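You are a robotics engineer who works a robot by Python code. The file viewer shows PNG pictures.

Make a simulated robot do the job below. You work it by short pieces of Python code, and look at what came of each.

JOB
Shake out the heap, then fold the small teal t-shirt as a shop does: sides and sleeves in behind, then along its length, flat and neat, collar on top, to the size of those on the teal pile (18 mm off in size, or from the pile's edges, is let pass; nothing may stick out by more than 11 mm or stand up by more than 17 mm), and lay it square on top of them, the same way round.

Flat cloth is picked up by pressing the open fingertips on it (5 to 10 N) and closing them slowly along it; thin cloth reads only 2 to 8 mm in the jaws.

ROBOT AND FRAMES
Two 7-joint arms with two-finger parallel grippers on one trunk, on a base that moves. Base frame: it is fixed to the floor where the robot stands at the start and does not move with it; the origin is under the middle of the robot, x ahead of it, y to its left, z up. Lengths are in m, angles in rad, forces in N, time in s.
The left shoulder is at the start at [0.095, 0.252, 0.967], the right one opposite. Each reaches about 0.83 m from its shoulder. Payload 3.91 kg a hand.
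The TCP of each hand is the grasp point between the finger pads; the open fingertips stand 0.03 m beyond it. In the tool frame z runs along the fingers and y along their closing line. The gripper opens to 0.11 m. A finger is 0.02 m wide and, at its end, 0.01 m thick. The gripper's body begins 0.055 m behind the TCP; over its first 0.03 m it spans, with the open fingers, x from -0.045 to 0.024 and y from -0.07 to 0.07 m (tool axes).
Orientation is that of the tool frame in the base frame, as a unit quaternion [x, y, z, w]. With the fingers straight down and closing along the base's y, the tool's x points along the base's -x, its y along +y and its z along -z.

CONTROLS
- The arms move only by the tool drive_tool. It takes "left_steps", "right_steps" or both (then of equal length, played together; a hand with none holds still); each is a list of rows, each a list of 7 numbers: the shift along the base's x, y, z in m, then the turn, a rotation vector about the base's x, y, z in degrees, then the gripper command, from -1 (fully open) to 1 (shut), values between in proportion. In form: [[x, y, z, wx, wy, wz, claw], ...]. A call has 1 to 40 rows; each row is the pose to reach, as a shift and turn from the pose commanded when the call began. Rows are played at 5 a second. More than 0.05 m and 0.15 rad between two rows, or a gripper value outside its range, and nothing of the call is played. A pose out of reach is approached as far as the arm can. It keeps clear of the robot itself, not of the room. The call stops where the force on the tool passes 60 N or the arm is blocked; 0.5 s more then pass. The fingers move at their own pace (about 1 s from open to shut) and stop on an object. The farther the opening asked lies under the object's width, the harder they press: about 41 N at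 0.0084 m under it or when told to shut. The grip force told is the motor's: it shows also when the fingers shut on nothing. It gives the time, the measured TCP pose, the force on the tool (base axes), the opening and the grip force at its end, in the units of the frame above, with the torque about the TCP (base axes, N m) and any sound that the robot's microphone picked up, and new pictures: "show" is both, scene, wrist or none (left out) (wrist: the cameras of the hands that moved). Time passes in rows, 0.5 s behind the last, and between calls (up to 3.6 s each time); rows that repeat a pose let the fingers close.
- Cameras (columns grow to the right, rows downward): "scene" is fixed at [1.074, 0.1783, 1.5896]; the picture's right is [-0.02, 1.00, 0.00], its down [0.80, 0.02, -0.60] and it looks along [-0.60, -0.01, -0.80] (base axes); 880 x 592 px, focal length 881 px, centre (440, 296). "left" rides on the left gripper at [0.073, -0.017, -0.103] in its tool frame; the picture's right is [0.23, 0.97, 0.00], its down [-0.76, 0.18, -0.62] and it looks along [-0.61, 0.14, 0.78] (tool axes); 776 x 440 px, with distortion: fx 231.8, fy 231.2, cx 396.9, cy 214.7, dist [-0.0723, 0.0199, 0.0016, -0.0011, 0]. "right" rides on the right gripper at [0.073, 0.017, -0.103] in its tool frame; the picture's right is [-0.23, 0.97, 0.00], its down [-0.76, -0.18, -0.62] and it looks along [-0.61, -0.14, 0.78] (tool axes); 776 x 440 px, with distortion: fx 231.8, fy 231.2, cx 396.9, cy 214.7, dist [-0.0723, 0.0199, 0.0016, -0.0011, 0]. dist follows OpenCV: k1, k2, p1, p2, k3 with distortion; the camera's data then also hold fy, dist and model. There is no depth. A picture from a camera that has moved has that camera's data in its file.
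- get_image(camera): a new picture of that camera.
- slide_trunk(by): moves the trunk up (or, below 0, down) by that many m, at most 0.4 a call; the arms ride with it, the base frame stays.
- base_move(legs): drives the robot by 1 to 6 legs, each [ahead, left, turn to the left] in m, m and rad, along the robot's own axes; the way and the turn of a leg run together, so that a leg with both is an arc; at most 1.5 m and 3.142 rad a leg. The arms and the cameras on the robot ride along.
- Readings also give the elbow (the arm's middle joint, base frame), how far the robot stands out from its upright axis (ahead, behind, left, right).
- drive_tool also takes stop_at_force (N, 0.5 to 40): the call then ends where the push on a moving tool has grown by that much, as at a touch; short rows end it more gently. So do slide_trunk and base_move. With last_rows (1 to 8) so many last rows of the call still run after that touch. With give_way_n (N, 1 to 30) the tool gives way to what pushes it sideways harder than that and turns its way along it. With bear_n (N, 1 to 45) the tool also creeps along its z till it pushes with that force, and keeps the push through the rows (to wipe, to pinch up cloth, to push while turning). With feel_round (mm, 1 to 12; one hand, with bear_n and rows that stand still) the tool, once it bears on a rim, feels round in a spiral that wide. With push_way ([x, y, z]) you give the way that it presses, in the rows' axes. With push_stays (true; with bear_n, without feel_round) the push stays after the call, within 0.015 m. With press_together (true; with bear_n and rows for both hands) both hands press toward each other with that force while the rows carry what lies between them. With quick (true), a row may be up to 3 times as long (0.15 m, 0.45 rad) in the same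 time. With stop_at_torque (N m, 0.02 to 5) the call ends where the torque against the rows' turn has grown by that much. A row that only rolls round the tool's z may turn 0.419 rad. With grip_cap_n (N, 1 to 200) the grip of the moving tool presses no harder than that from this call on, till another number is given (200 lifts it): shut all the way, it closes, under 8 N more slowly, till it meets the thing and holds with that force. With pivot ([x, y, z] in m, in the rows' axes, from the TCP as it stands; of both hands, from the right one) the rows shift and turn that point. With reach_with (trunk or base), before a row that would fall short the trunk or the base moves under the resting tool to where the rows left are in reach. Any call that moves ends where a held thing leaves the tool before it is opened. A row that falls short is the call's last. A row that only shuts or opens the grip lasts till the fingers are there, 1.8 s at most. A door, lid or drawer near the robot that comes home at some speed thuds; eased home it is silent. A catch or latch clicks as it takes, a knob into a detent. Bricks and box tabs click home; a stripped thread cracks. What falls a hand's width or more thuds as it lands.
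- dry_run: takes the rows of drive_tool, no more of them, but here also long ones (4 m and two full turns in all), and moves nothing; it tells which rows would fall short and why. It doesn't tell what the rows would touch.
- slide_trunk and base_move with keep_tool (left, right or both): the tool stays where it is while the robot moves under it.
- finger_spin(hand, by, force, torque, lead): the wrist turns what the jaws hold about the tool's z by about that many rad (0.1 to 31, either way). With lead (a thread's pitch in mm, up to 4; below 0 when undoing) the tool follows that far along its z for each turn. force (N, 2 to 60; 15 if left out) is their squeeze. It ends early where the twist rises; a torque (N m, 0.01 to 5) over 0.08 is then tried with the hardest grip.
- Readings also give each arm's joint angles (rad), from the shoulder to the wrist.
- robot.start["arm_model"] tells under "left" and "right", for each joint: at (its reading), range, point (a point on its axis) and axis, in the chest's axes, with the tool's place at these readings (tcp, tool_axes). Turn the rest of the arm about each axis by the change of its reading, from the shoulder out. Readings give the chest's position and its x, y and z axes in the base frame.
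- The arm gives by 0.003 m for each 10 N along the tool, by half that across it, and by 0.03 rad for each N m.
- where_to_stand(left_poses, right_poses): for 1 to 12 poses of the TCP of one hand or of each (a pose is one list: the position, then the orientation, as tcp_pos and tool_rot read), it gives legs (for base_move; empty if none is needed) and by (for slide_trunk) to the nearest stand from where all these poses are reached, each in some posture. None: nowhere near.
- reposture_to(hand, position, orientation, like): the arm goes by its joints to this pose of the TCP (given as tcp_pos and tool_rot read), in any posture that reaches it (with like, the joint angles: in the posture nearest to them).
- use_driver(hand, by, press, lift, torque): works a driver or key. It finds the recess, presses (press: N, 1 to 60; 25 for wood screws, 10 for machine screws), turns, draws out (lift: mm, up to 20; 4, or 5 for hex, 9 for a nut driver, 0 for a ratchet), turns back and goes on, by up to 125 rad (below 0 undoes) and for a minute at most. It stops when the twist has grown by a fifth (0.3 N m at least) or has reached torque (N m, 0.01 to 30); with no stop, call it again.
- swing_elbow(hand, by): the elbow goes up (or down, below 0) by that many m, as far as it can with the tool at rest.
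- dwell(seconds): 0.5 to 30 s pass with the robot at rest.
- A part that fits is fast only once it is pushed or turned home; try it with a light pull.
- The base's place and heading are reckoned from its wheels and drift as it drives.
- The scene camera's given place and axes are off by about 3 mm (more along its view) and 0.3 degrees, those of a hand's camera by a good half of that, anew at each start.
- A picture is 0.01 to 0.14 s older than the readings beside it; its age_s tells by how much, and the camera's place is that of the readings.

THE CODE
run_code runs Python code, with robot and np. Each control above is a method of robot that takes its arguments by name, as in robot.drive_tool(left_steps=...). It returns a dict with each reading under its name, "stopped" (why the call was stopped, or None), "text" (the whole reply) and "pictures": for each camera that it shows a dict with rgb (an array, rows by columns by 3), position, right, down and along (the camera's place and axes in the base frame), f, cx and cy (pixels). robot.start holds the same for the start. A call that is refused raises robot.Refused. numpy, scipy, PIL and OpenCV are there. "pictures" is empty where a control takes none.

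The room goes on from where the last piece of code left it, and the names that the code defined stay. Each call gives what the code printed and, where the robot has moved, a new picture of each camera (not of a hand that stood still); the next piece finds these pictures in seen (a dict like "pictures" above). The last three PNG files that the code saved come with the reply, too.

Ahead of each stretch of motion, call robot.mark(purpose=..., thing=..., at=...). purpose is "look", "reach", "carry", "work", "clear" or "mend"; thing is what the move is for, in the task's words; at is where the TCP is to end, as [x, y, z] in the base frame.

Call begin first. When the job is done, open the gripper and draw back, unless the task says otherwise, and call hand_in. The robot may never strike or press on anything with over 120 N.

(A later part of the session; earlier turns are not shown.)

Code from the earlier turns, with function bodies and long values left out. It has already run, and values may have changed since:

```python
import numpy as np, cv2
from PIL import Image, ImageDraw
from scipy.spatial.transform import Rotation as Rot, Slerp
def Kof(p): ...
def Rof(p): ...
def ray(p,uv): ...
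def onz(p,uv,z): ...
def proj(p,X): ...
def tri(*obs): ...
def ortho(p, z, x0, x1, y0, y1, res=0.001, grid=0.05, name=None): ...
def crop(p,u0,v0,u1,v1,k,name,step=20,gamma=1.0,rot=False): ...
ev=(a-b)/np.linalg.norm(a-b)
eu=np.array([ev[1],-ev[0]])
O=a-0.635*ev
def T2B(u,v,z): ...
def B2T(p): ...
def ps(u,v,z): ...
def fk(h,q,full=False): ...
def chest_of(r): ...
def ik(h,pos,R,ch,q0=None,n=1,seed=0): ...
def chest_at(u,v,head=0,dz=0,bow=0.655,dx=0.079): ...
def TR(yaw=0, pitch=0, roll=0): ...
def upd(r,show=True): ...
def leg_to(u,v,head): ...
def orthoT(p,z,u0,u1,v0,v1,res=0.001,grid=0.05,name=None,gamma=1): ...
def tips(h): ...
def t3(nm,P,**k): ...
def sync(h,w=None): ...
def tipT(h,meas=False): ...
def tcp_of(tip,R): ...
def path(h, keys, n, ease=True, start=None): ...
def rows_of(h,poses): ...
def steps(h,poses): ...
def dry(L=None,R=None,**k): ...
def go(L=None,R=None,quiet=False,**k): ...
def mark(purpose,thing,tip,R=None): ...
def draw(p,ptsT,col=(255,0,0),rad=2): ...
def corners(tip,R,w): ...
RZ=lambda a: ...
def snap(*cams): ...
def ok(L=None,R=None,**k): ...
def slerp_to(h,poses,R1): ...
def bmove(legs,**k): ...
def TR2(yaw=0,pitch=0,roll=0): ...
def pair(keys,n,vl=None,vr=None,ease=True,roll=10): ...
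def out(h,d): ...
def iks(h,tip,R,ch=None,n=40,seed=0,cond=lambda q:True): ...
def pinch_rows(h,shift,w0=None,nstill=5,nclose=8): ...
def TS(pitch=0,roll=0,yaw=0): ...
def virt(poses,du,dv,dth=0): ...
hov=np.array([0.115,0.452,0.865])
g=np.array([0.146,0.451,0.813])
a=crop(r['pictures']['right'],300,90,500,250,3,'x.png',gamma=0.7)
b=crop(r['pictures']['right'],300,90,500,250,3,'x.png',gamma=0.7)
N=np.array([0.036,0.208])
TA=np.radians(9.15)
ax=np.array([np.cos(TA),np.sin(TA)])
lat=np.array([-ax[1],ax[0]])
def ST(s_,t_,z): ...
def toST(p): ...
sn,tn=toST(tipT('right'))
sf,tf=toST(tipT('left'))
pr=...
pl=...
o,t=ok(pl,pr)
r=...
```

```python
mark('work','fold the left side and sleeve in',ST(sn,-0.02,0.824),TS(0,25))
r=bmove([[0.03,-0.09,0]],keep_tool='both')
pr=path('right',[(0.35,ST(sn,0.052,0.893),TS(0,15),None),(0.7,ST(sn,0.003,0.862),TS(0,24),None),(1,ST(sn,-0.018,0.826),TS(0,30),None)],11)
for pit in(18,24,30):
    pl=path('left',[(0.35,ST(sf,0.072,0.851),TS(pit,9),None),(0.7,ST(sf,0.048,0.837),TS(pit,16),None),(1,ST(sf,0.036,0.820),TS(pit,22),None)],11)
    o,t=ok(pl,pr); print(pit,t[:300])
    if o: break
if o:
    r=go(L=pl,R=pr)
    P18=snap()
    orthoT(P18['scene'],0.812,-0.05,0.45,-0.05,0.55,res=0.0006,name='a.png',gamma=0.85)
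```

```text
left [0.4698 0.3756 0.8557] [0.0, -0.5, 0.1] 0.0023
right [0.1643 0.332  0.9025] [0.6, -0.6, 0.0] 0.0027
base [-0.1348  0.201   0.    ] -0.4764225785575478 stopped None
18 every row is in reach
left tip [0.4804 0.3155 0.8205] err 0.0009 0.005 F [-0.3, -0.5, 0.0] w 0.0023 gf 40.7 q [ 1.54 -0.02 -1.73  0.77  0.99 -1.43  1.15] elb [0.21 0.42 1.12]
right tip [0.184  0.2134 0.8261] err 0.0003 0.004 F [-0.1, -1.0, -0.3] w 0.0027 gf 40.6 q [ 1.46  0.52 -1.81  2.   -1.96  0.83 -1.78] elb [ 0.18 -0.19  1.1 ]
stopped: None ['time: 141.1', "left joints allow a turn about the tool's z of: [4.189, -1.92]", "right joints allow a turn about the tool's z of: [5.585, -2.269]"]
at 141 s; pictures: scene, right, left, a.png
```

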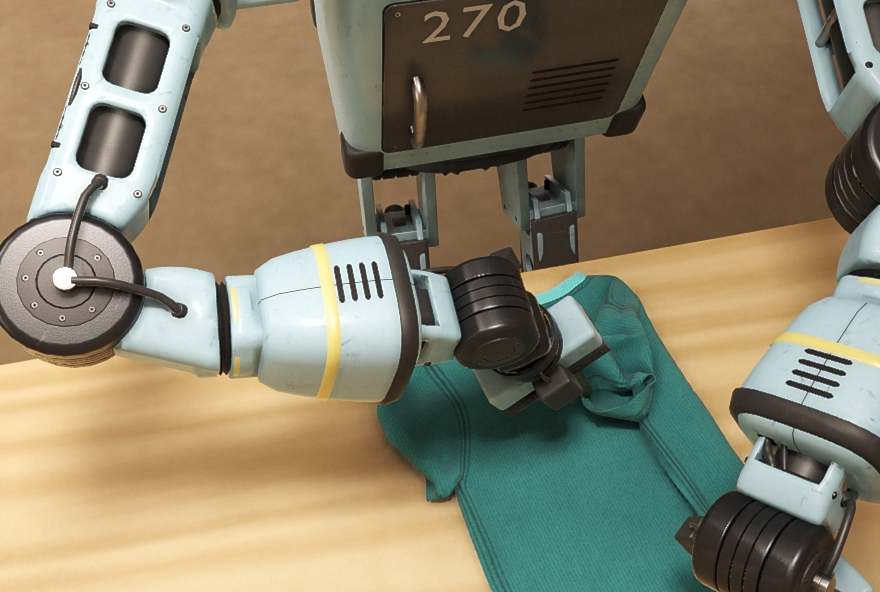

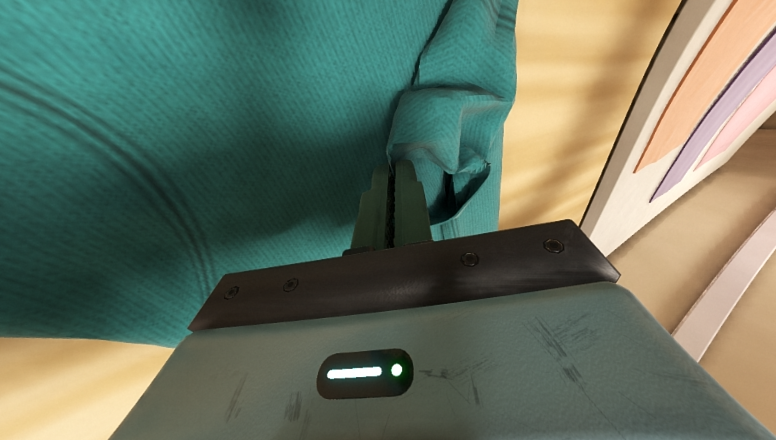

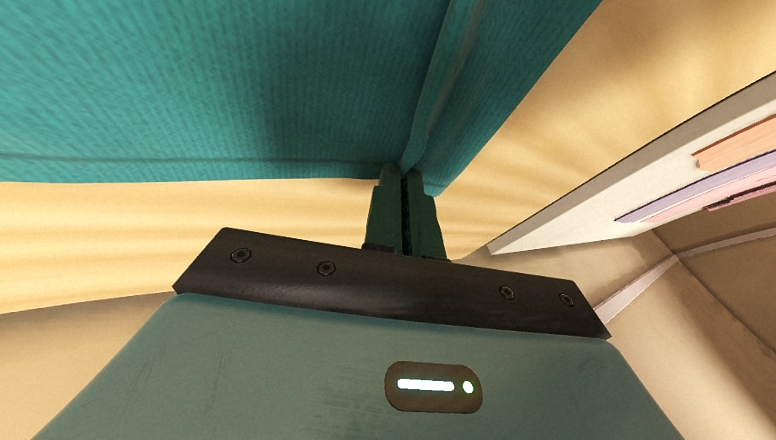

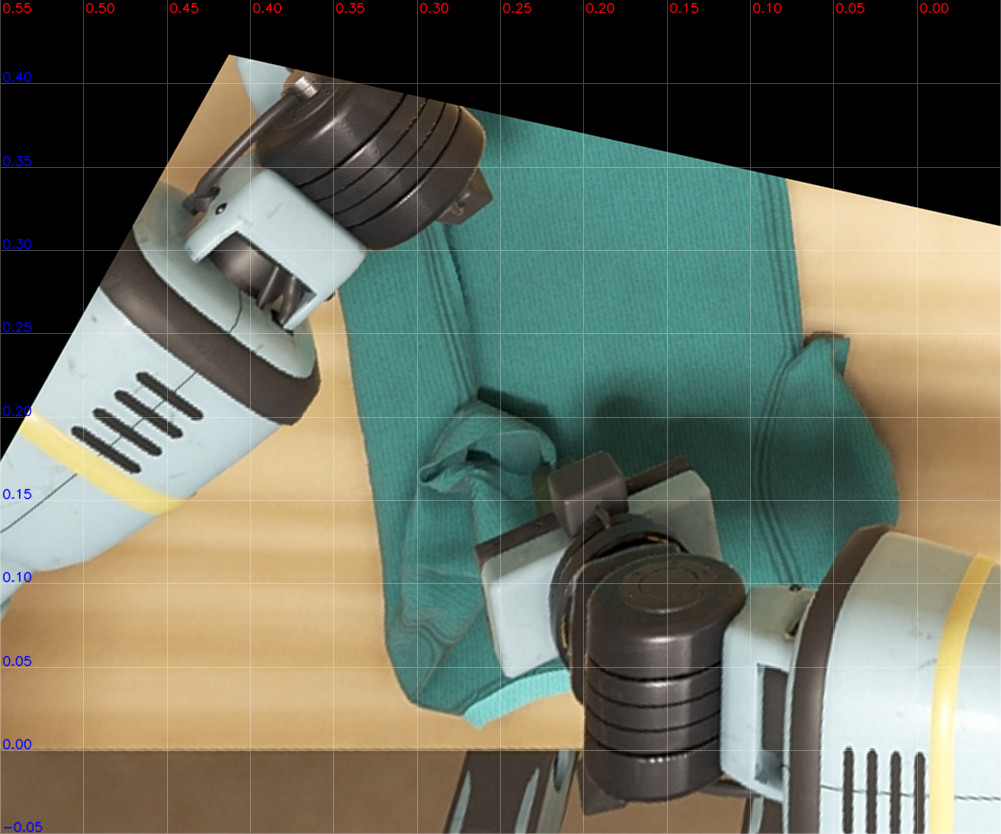

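```python
crop(P18['scene'],540,260,700,440,5,'a.png',gamma=0.7,step=10)
crop(P18['right'],350,0,550,240,4,'b.png',gamma=0.7,step=10)
def orthoS(p,z,s0,s1,t0,t1,res=0.0006,off=(0,0),name=None,gamma=0.8,grid=0.02,tl=(-0.094,0,0.094)):
    ss=np.arange(s1,s0,-res); ts=np.arange(t1,t0,-res); A_,B_=np.meshgrid(ss,ts,indexing='ij')
    UV=N-np.array(off)+A_[...,None]*ax+B_[...,None]*lat
    XY=O+UV[...,:1]*eu+UV[...,1:]*ev
    uv=proj(p,np.concatenate([XY,np.full(A_.shape+(1,),z)],-1)).astype(np.float32)
    im=cv2.remap(np.ascontiguousarray(p['rgb']),uv[...,0],uv[...,1],cv2.INTER_CUBIC); im=(255*(im/255.)**gamma).astype(np.uint8)
    ov=im.copy()
    for x in np.arange(np.ceil(s0/grid)*grid,s1,grid): r_=int(round((s1-x)/res)); cv2.line(ov,(0,r_),(im.shape[1],r_),(255,255,255),1)
    for y in np.arange(np.ceil(t0/grid)*grid,t1,grid): c=int(round((t1-y)/res)); cv2.line(ov,(c,0),(c,im.shape[0]),(255,255,255),1)
    im=cv2.addWeighted(im,0.87,ov,0.13,0)
    ov=im.copy()
    for y in tl: c=int(round((t1-y)/res)); cv2.line(ov,(c,0),(c,im.shape[0]),(255,0,0),1)
    im=cv2.addWeighted(im,0.5,ov,0.5,0)
    for x in np.arange(np.ceil(s0/grid/2)*grid*2,s1,grid*2): cv2.putText(im,'%.2f'%x,(2,int(round((s1-x)/res))+4),0,0.4,(0,0,255),1,cv2.LINE_AA)
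    for y in np.arange(np.ceil(t0/grid/2)*grid*2,t1,grid*2): cv2.putText(im,'%.2f'%y,(int(round((t1-y)/res))-14,12),0,0.4,(255,0,0),1,cv2.LINE_AA)
    if name: Image.fromarray(im).save(name)
    return im
OFF=(0.011,0.001)
ims=[orthoS(P18['scene'],0.811,-0.04,0.52,-0.06,0.16,0.0006,OFF),orthoS(P18['right'],0.811,-0.04,0.52,-0.06,0.16,0.0006),orthoS(P18['left'],0.808,-0.04,0.52,-0.06,0.16,0.0006)]
Image.fromarray(np.hstack(ims)).save('c.png')
```

```text
at 141 s; pictures: a.png, b.png, c.png
```

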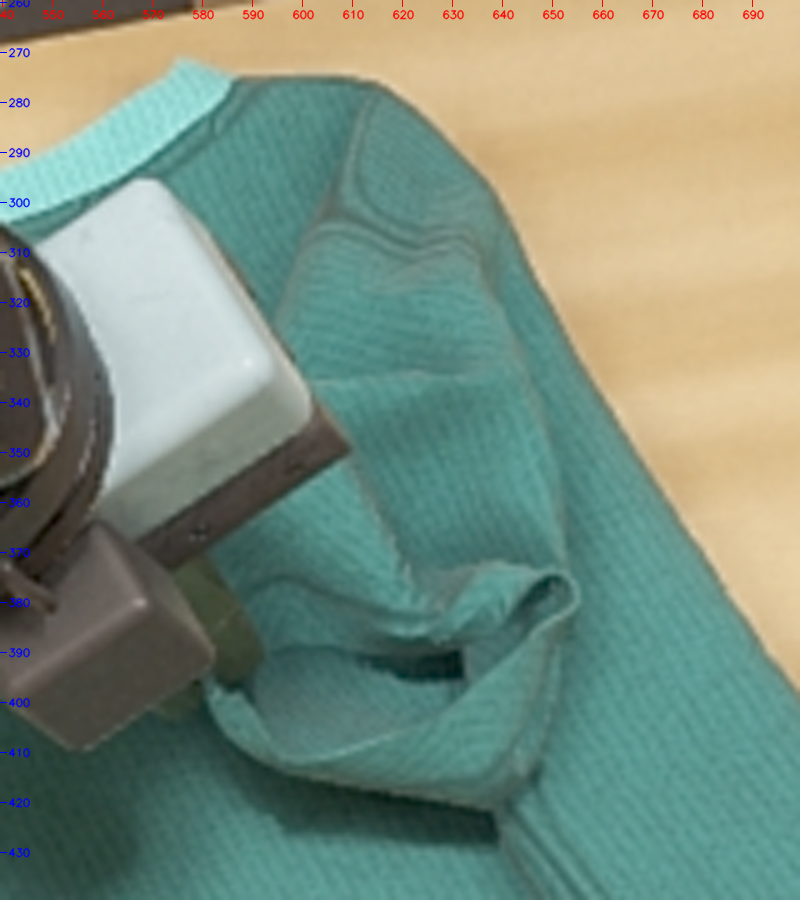

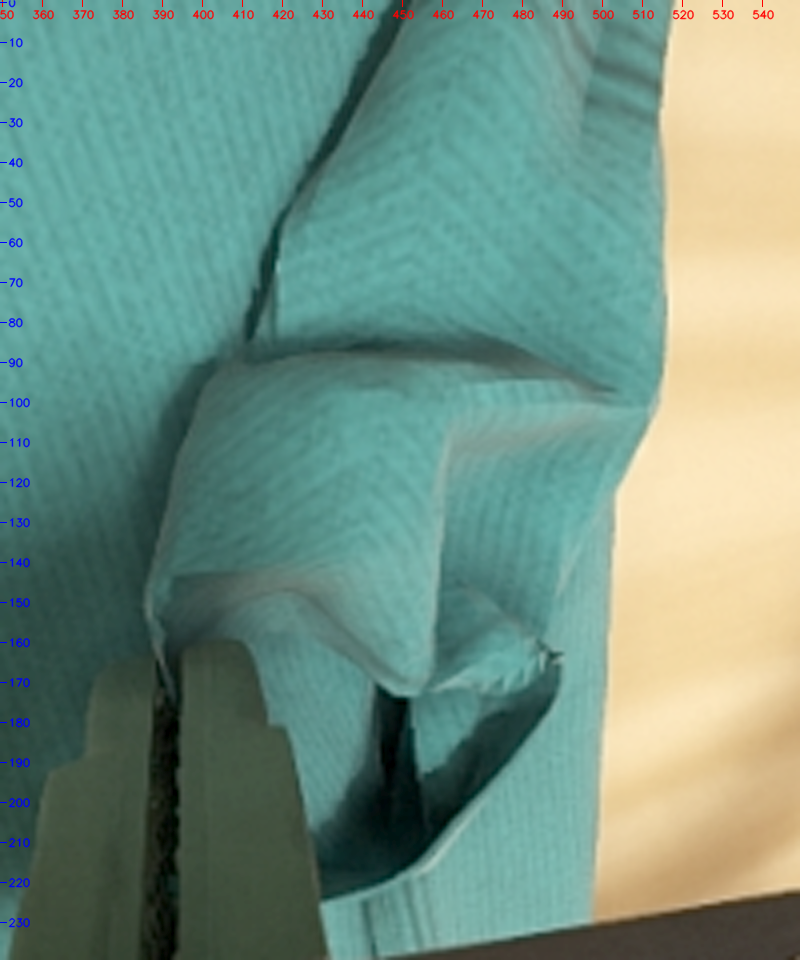

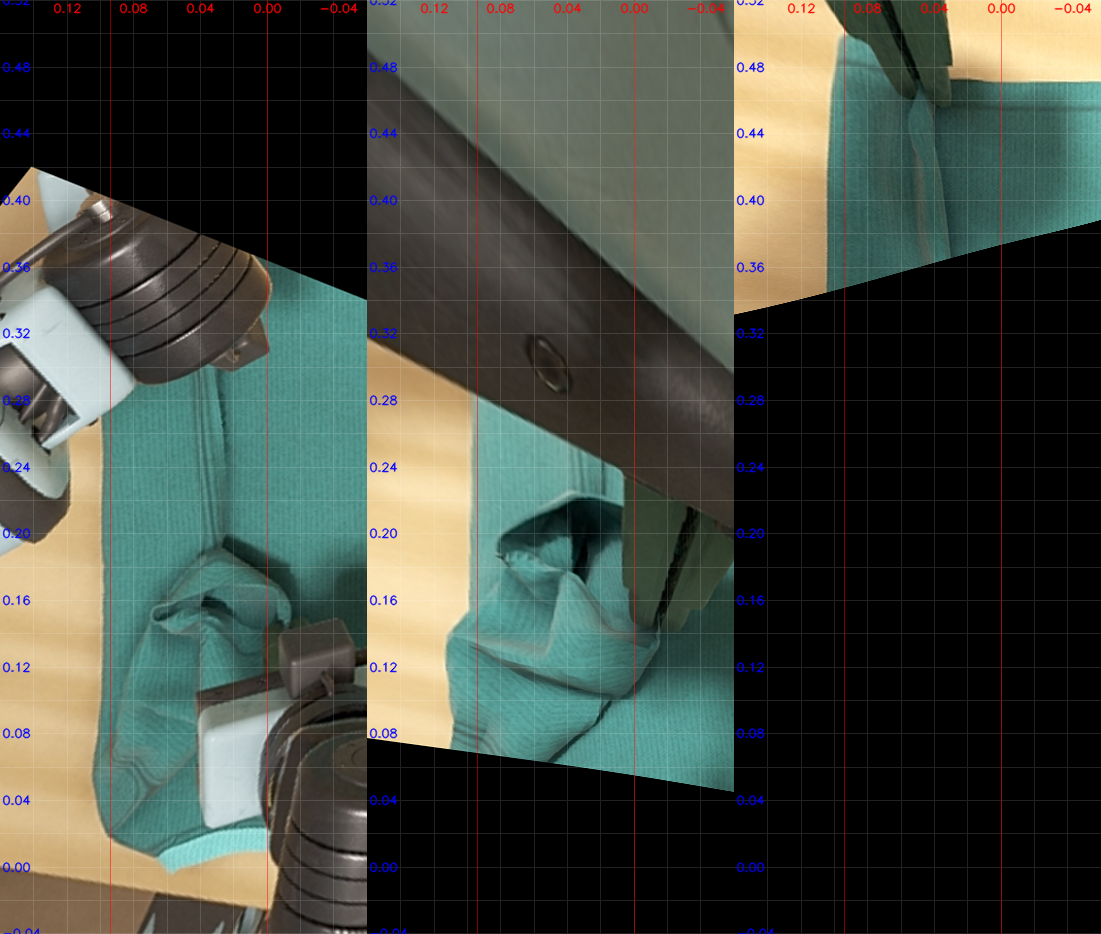

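```python
X=t3('corner',P18,scene=(626,385),right=(455,172)); print(toST(B2T(X)))
X=t3('loop',P18,scene=(654,377),right=(489,164)); print(toST(B2T(X)))
pl=path('left',[(1,ST(sf,0.029,0.818),None,None)],3)
pr=path('right',[(1,ST(sn+0.004,-0.030,0.821),None,None)],3)
e=pr[-1][0]
pr+=[(e,TS(0,30),0.012),(e+np.r_[-0.003*lat,0.002],TS(0,30),0.022)]
pr+=path('right',[(0.45,ST(sn+0.004,-0.052,0.865),None,0.03),(1,ST(0.15,0.0,0.905),TS(0,10),0.035)],8,start=pr[-1])
pl+=[pl[-1]]*(len(pr)-len(pl))
o,t=ok(pl,pr); print(t[:300])
if o:
    mark('mend','the rumpled left sleeve',pr[-1][0],pr[-1][1])
    r=go(L=pl,R=pr)
    P19=snap()
    crop(P19['right'],330,0,570,220,4,'b.png',gamma=0.7,step=10)
```

```text
corner [0.1854 0.253  0.8414] [0.0033, 0.0033]
[0.1547 0.0206]
loop [0.1856 0.2815 0.8454] [0.0037, 0.0037]
[0.1594 0.0488]
every row is in reach
left tip [0.4822 0.3089 0.8182] err 0.0005 0.005 F [-0.1, -0.4, 0.2] w 0.0023 gf 40.8 q [ 1.53 -0.05 -1.72  0.71  0.99 -1.42  1.13] elb [0.21 0.41 1.11]
right tip [0.184  0.2316 0.9051] err 0.0002 0.001 F [0.3, -0.7, 0.3] w 0.0353 gf 0.0 q [ 1.72  0.26 -1.77  2.01 -1.79  1.24 -1.52] elb [ 0.22 -0.11  1.18]
stopped: None ['time: 144.7', "left joints allow a turn about the tool's z of: [4.189, -1.92]", "right joints allow a turn about the tool's z of: [4.887, -1.396]"]
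at 145 s; pictures: scene, right, left, b.png
```

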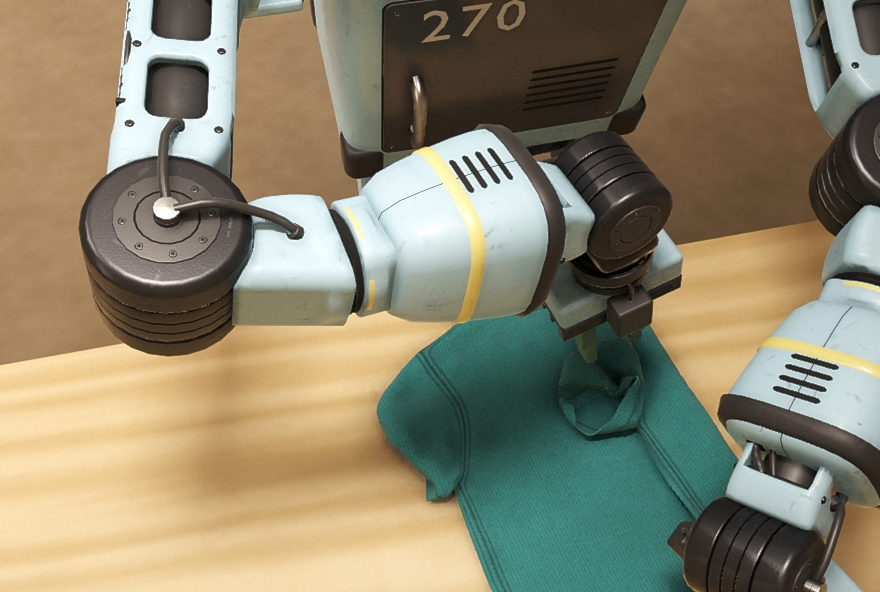

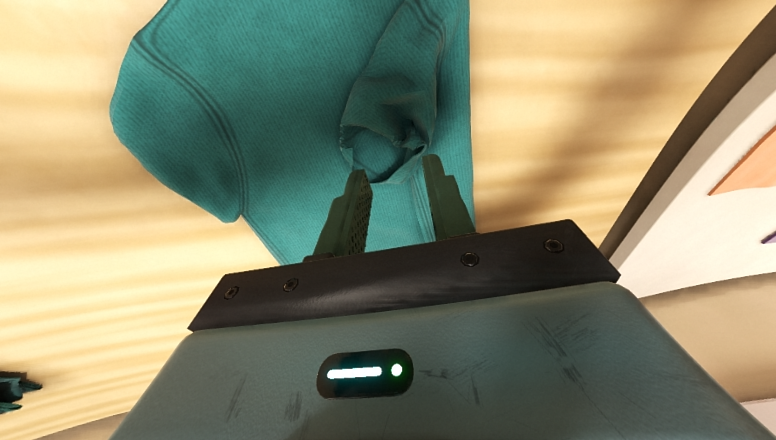

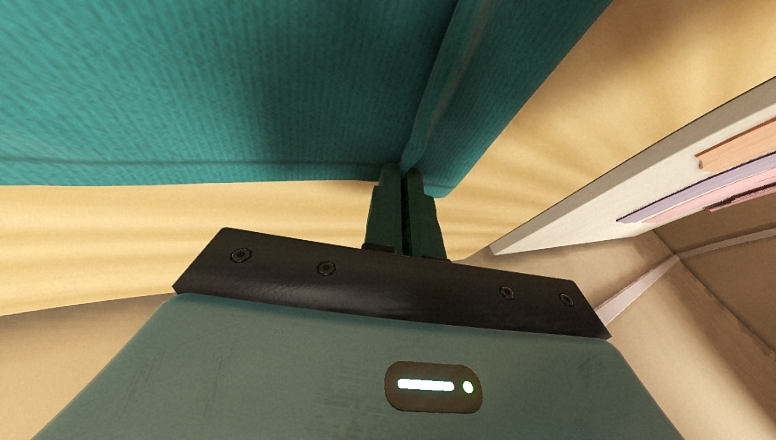

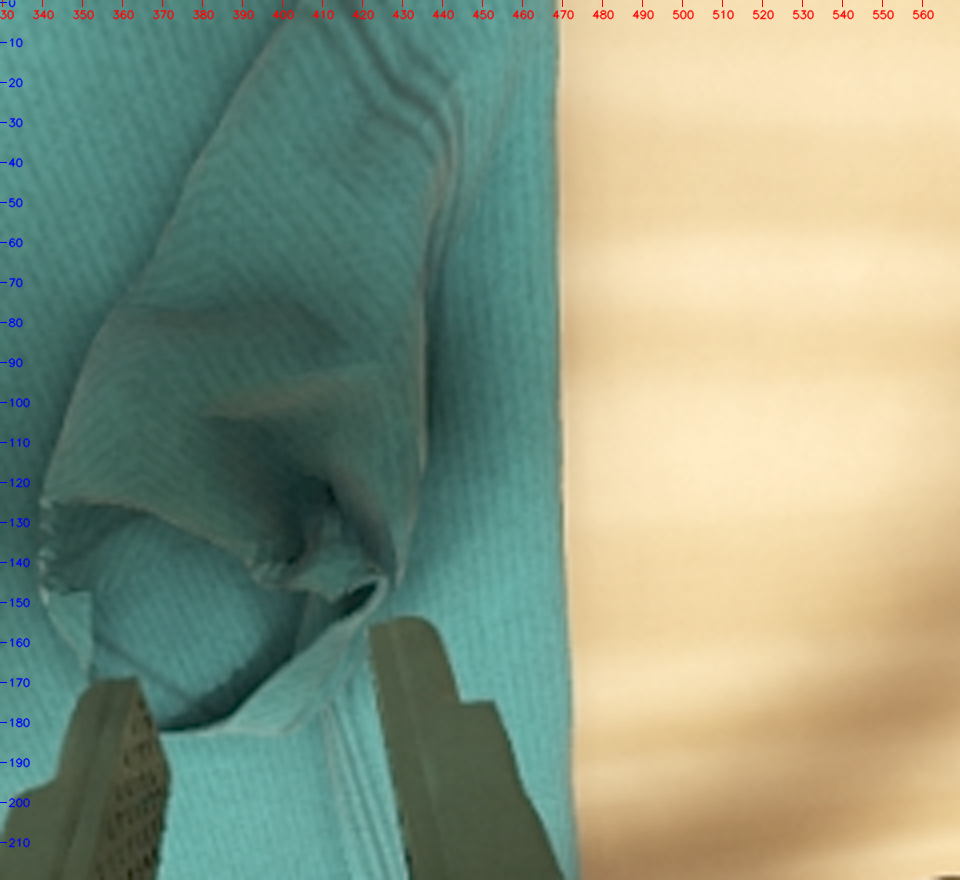

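```python
crop(P19['scene'],540,325,670,450,7,'a.png',gamma=0.55,step=10)
crop(P19['right'],325,60,455,195,7,'b.png',gamma=0.55,step=10)
```

```text
at 145 s; pictures: a.png, b.png
```

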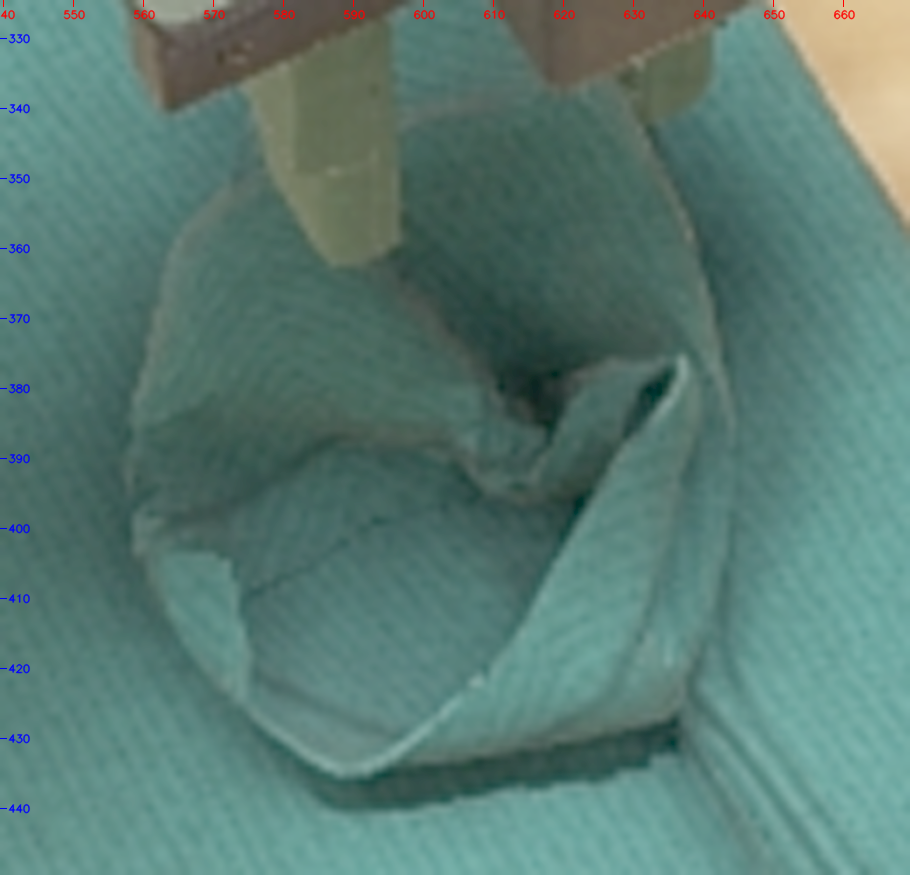

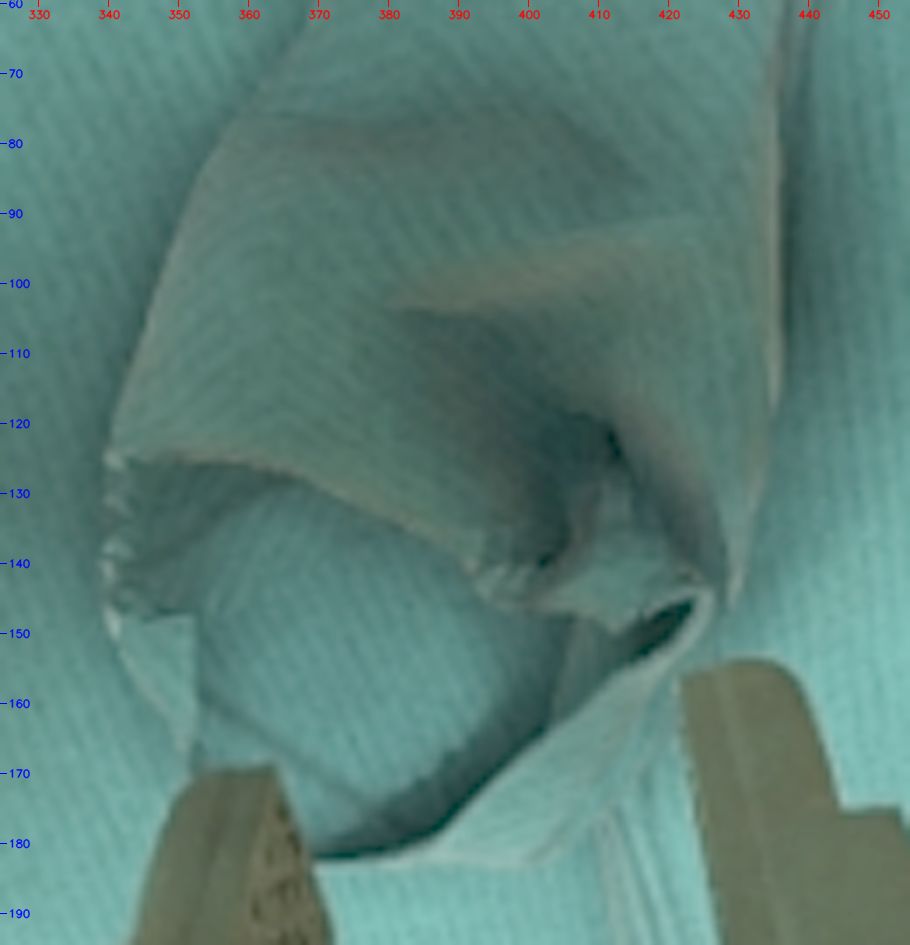

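```python
Ps=dict(P19['scene']); 
def shifted(p,off):
    q=dict(p); q['position']=np.array(p['position'])+np.r_[off[0]*eu+off[1]*ev,0]; return q
PX={'scene':shifted(P19['scene'],OFF),'right':P19['right']}
for nm,a,b in[('loop',(637,376),(425.5,144)),('tuck',(614,395),(400,146)),('rimL',(559,399),(340,125)),('flapcorner',(573,404),(352,147.5)),('underarm',(590,435),(372,182)),('armpit',(638,425),(407,180)),('rim mid',(608,422),(400,167))]:
    X,e=tri((PX['scene'],a),(PX['right'],b)); T=B2T(X); print(nm,toST(T),round(T[2],4),e)
print(toST(B2T(onz(P19['right'],[(469,20),(470,120),(473,210)],0.811))))
```

```text
loop [0.1597 0.0364] 0.8431 [0.0013, 0.0013]
tuck [0.1618 0.0142] 0.824 [0.0, 0.0]
rimL [ 0.1335 -0.0335] 0.8024 [0.0027, 0.0027]
flapcorner [ 0.1524 -0.0287] 0.819 [0.0021, 0.0021]
underarm [ 0.1919 -0.0252] 0.8195 [0.0022, 0.0022]
armpit [0.2007 0.0157] 0.8259 [0.0032, 0.0032]
rim mid [0.1846 0.0038] 0.8157 [0.0063, 0.0063]
[[0.0777 0.0962]
 [0.1609 0.0917]
 [0.2797 0.0899]]
at 145 s; pictures: none, as the robot has not moved
```

```python
Rm=TS(0,0,-62); g=ST(0.163,0.029,0.826)
pr=path('right',[(0.7,g+[0,0,0.035],Rm,0.032),(1,g,Rm,0.032)],14)
o,t=ok(None,pr); print(t[:300],steps('right',pr))
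if o:
    mark('mend','the rumpled left sleeve',g,Rm)
    r=go(R=pr,show='wrist')
    a=crop(r['pictures']['right'],300,70,500,250,3,'x.png',gamma=0.6)
```

```text
every row is in reach (np.float64(0.008494303222921551), 0.14596492645387807)
right tip [0.1923 0.2622 0.8262] err 0.0005 0.004 F [0.3, -0.1, 0.4] w 0.0323 gf 0.0 q [ 1.56  0.04 -1.82  1.72 -1.91  1.36 -0.48] elb [ 0.21 -0.04  1.12]
stopped: None ['time: 147.9', "right joints allow a turn about the tool's z of: [4.014, -2.618]"]
at 148 s; pictures: scene, right, x.png
```

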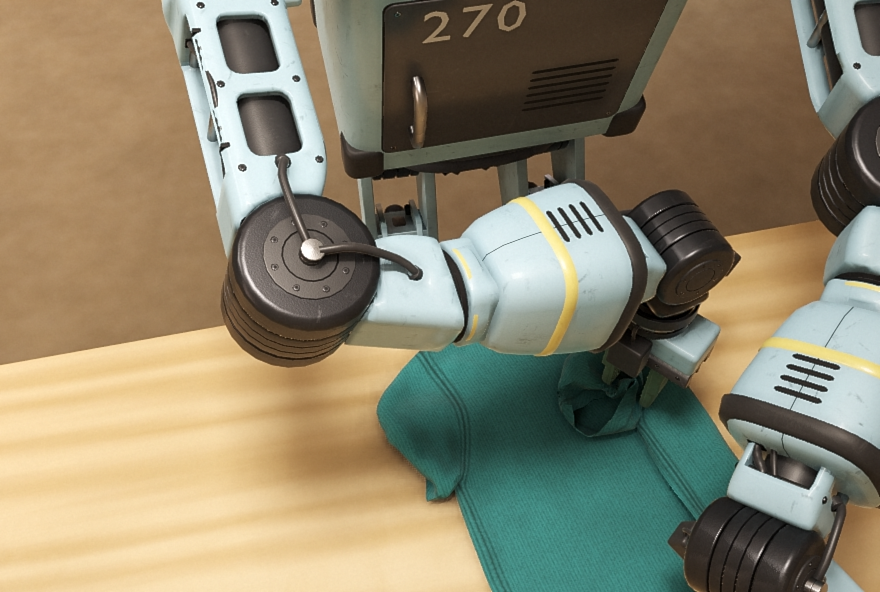

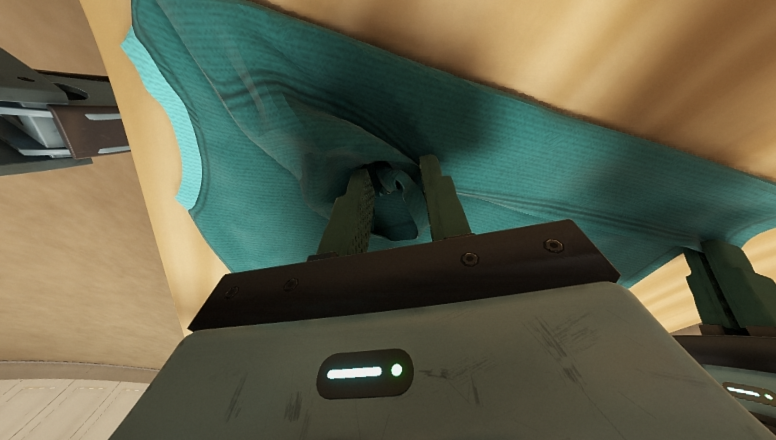

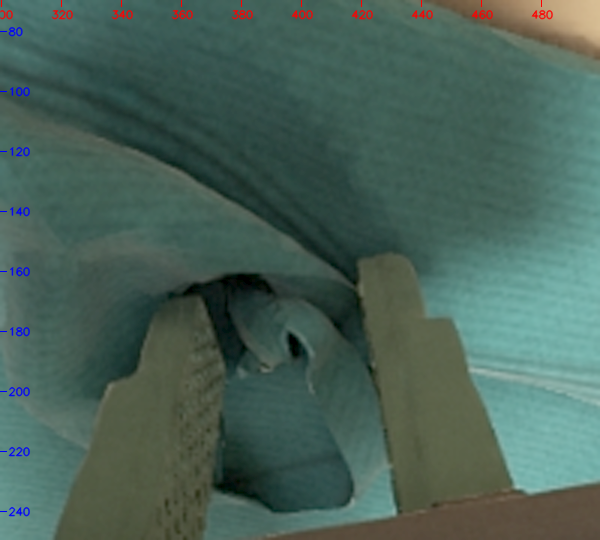

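```python
g2=g+[0,0,0.004]
pr=[(g2,Rm,w) for w in(0.024,0.016,0.008,0.0,0.0)]
Rm2=RZ(9)*Rot.from_rotvec(np.r_[eu,0]*np.radians(30))*TR2(-62,0,0)
pr+=path('right',[(0.45,ST(0.168,-0.005,0.852),None,None),(1,ST(0.150,-0.028,0.835),Rm2,None)],9,start=pr[-1])
o,t=ok(None,pr); print(t[:300],steps('right',pr))
if o:
    r=go(R=pr,show='both')
    a=crop(r['pictures']['right'],270,30,510,250,3,'x.png',gamma=0.6)
```

```text
every row is in reach (np.float64(0.011606121957655213), 0.13303859598468873)
right tip [0.1881 0.204  0.8351] err 0.0006 0.007 F [-0.1, -0.8, -0.2] w 0.003 gf 29.6 q [ 1.41  0.56 -1.72  2.01 -1.94  0.88 -0.76] elb [ 0.16 -0.2   1.09]
stopped: None ['time: 151.8', "right joints allow a turn about the tool's z of: [4.538, -3.316]"]
at 152 s; pictures: scene, right, x.png
```

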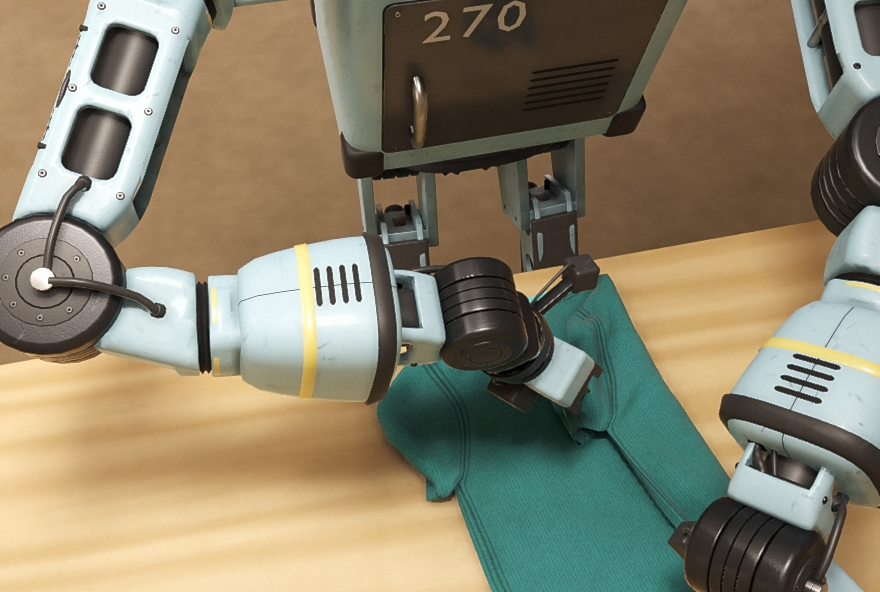

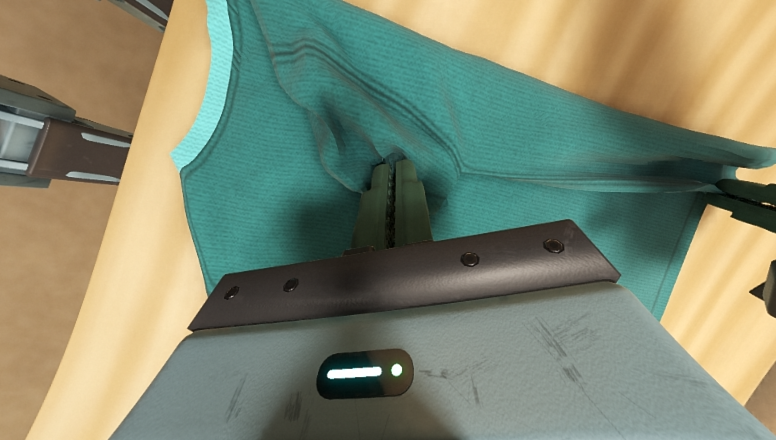

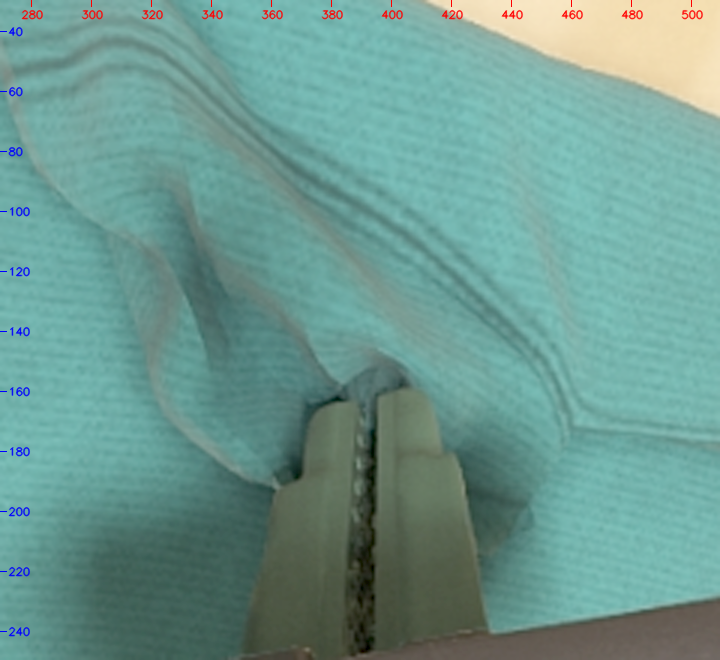

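```python
P20=snap()
ims=[orthoS(P20['scene'],0.811,-0.04,0.52,-0.1,0.14,0.0006,OFF),orthoS(P20['right'],0.811,-0.04,0.52,-0.1,0.14,0.0006)]
Image.fromarray(np.hstack(ims)).save('c.png')
```

```text
at 152 s; pictures: c.png
```

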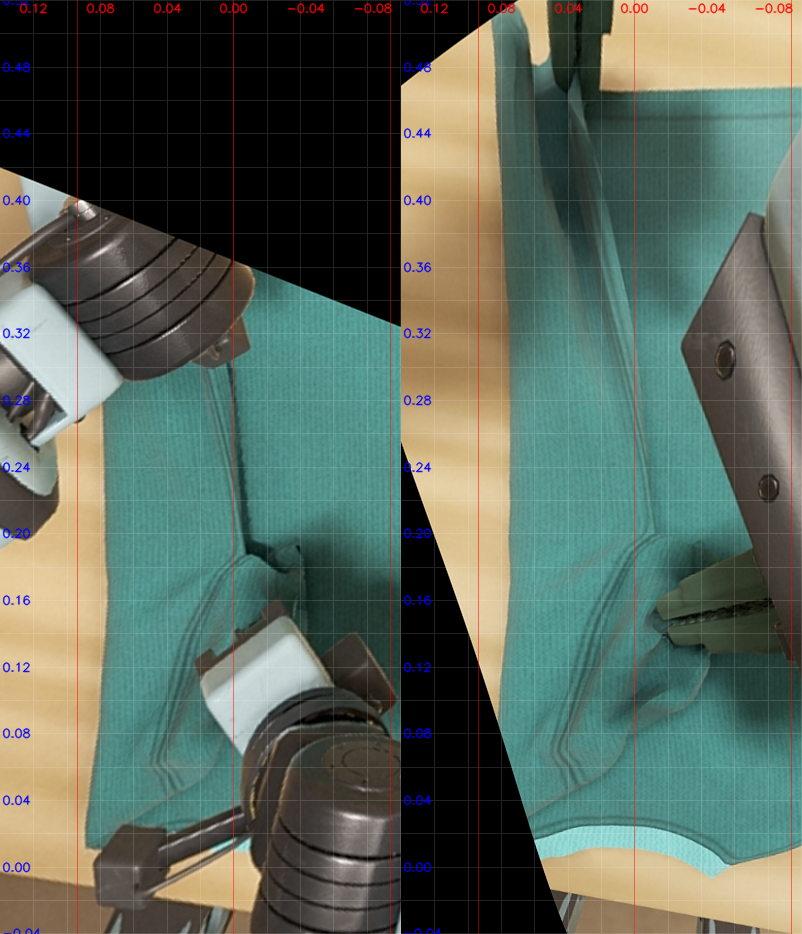

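```python
pr=path('right',[(0.5,ST(0.150,0.025,0.875),None,None),(1,ST(0.150,0.095,0.888),TS(0,0,-62),None)],10)
pl=path('left',[(0.5,ST(sf,0.055,0.842),None,None),(1,ST(sf,0.09,0.853),TS(18,8),None)],10)
o,t=ok(pl,pr); print(t[:300],steps('right',pr))
if o:
    mark('mend','the left side fold',pr[-1][0],pr[-1][1])
    r=go(L=pl,R=pr,show='both')
    a=crop(r['pictures']['right'],250,30,530,250,3.5,'x.png',gamma=0.6)
    a=crop(r['pictures']['scene'],560,250,780,450,4,'y.png',gamma=0.6)
```

```text
every row is in reach (np.float64(0.021169727305863632), 0.13611439574543097)
left tip [0.4723 0.3696 0.8524] err 0.0006 0.002 F [0.1, -0.5, -0.5] w 0.0023 gf 41.0 q [ 1.59  0.38 -1.66  1.27  1.04 -1.32  1.19] elb [0.21 0.55 1.14]
right tip [0.1693 0.3254 0.888 ] err 0.0005 0.003 F [0.3, -0.6, 0.0] w 0.003 gf 30.1 q [ 1.64 -0.13 -1.73  1.66 -1.79  1.45 -0.4 ] elb [0.22 0.02 1.15]
stopped: None ['time: 154.6', "left joints allow a turn about the tool's z of: [4.189, -2.269]", "right joints allow a turn about the tool's z of: [3.665, -2.618]"]
at 155 s; pictures: scene, right, left, x.png, y.png
```

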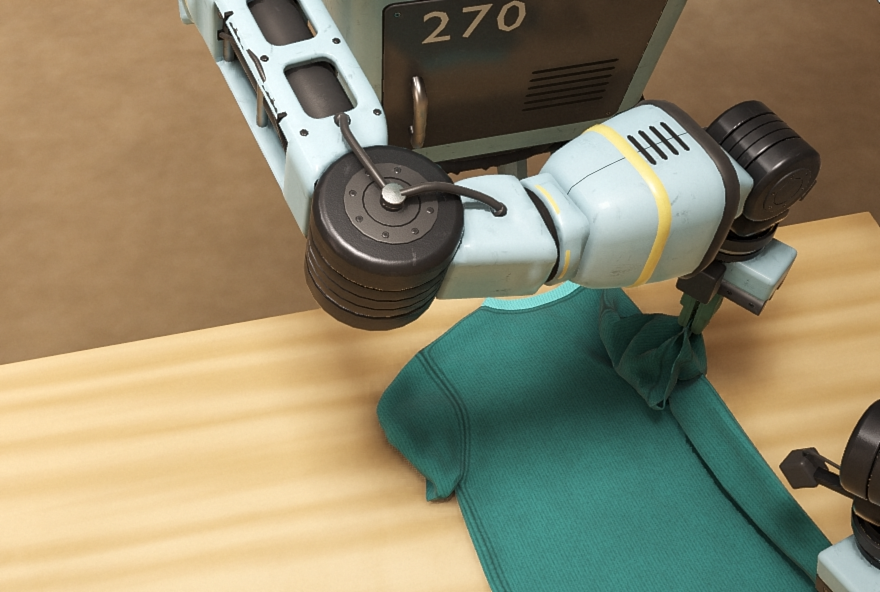

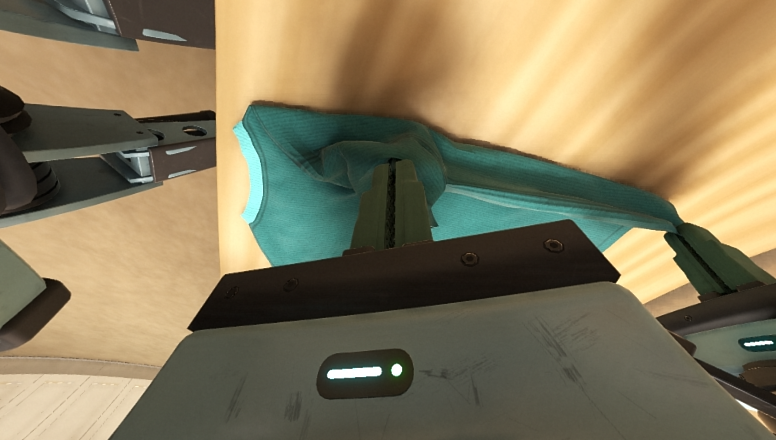

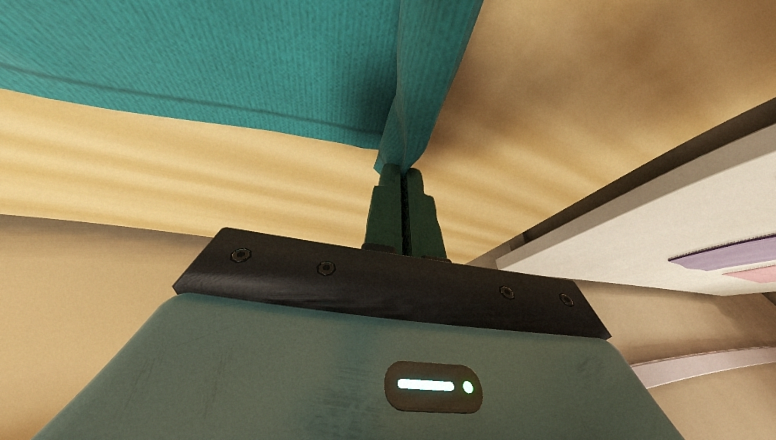

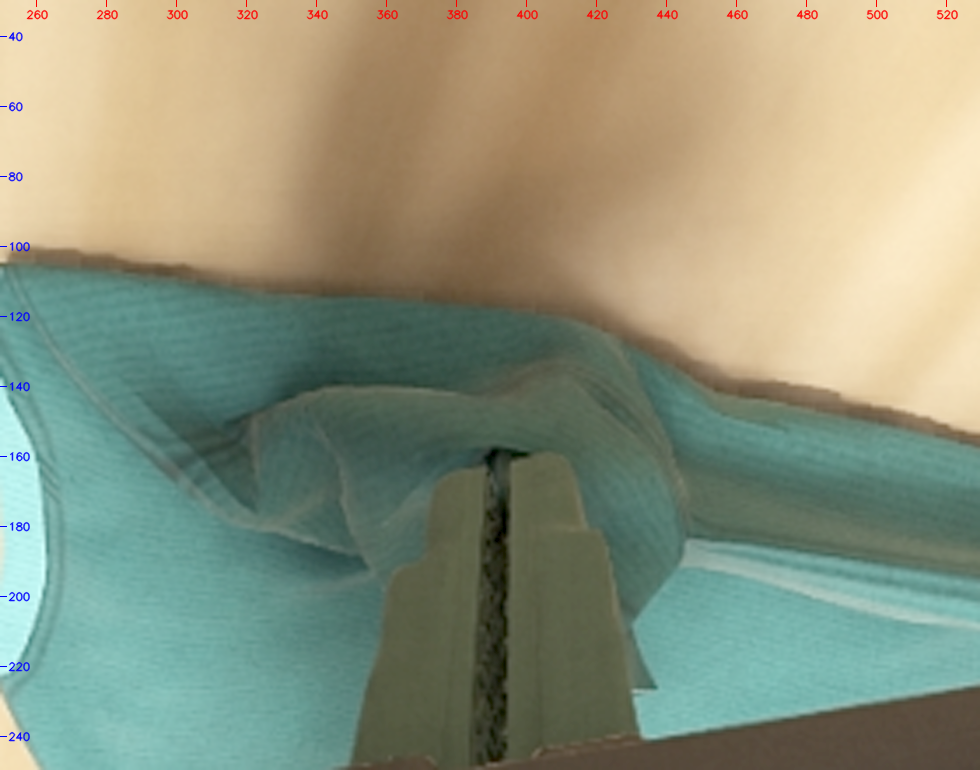

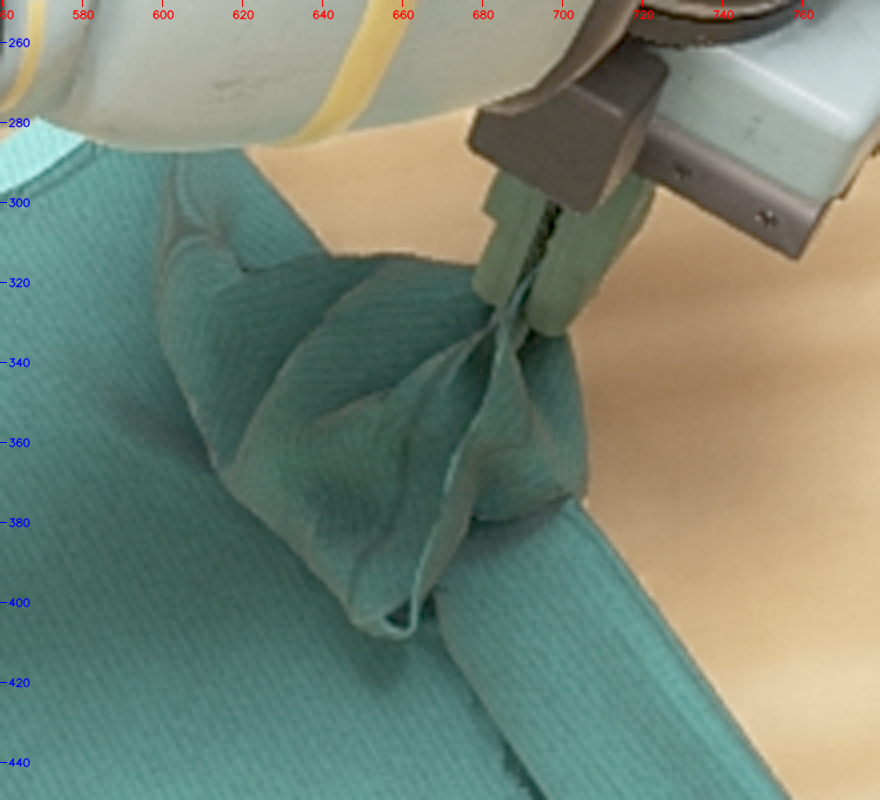

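```python
Rm3=TS(0,0,-62)
pr=path('right',[(0.5,ST(0.165,0.05,0.872),None,None),(1,ST(0.178,0.012,0.832),Rm3,None)],8)
pl=path('left',[(0.5,ST(sf,0.065,0.845),None,None),(1,ST(sf,0.042,0.822),TS(18,20),None)],8)
e=pr[-1][0]
pr+=[(e,Rm3,0.012),(e+[0,0,0.004],Rm3,0.024)]
pr+=path('right',[(0.4,e+[0,0,0.045],None,0.034),(1,ST(0.15,-0.03,0.90),Rm3,0.034)],7,start=pr[-1])
pl+=[pl[-1]]*(len(pr)-len(pl))
o,t=ok(pl,pr); print(t[:300],steps('right',pr))
if o:
    mark('mend','the rumpled left sleeve',pr[-1][0],pr[-1][1])
    r=go(L=pl,R=pr,show='both')
    a=crop(r['pictures']['right'],250,20,530,240,3.5,'x.png',gamma=0.6)
    a=crop(r['pictures']['scene'],500,280,700,460,4,'y.png',gamma=0.6)
```

```text
every row is in reach (np.float64(0.01711632236528021), 1.1334724408263036e-16)
left tip [0.4802 0.322  0.822 ] err 0.0003 0.006 F [-0.1, -0.3, 0.3] w 0.0023 gf 40.5 q [ 1.54  0.05 -1.71  0.86  0.99 -1.42  1.18] elb [0.22 0.44 1.12]
right tip [0.1883 0.2022 0.9   ] err 0.0005 0.003 F [0.4, -0.3, 0.4] w 0.0342 gf 0.1 q [ 1.69  0.24 -1.74  1.99 -1.79  1.44 -0.44] elb [ 0.22 -0.1   1.16]
stopped: None ['time: 159.1', "left joints allow a turn about the tool's z of: [4.189, -1.92]", "right joints allow a turn about the tool's z of: [3.665, -2.618]"]
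at 159 s; pictures: scene, right, left, x.png, y.png
```

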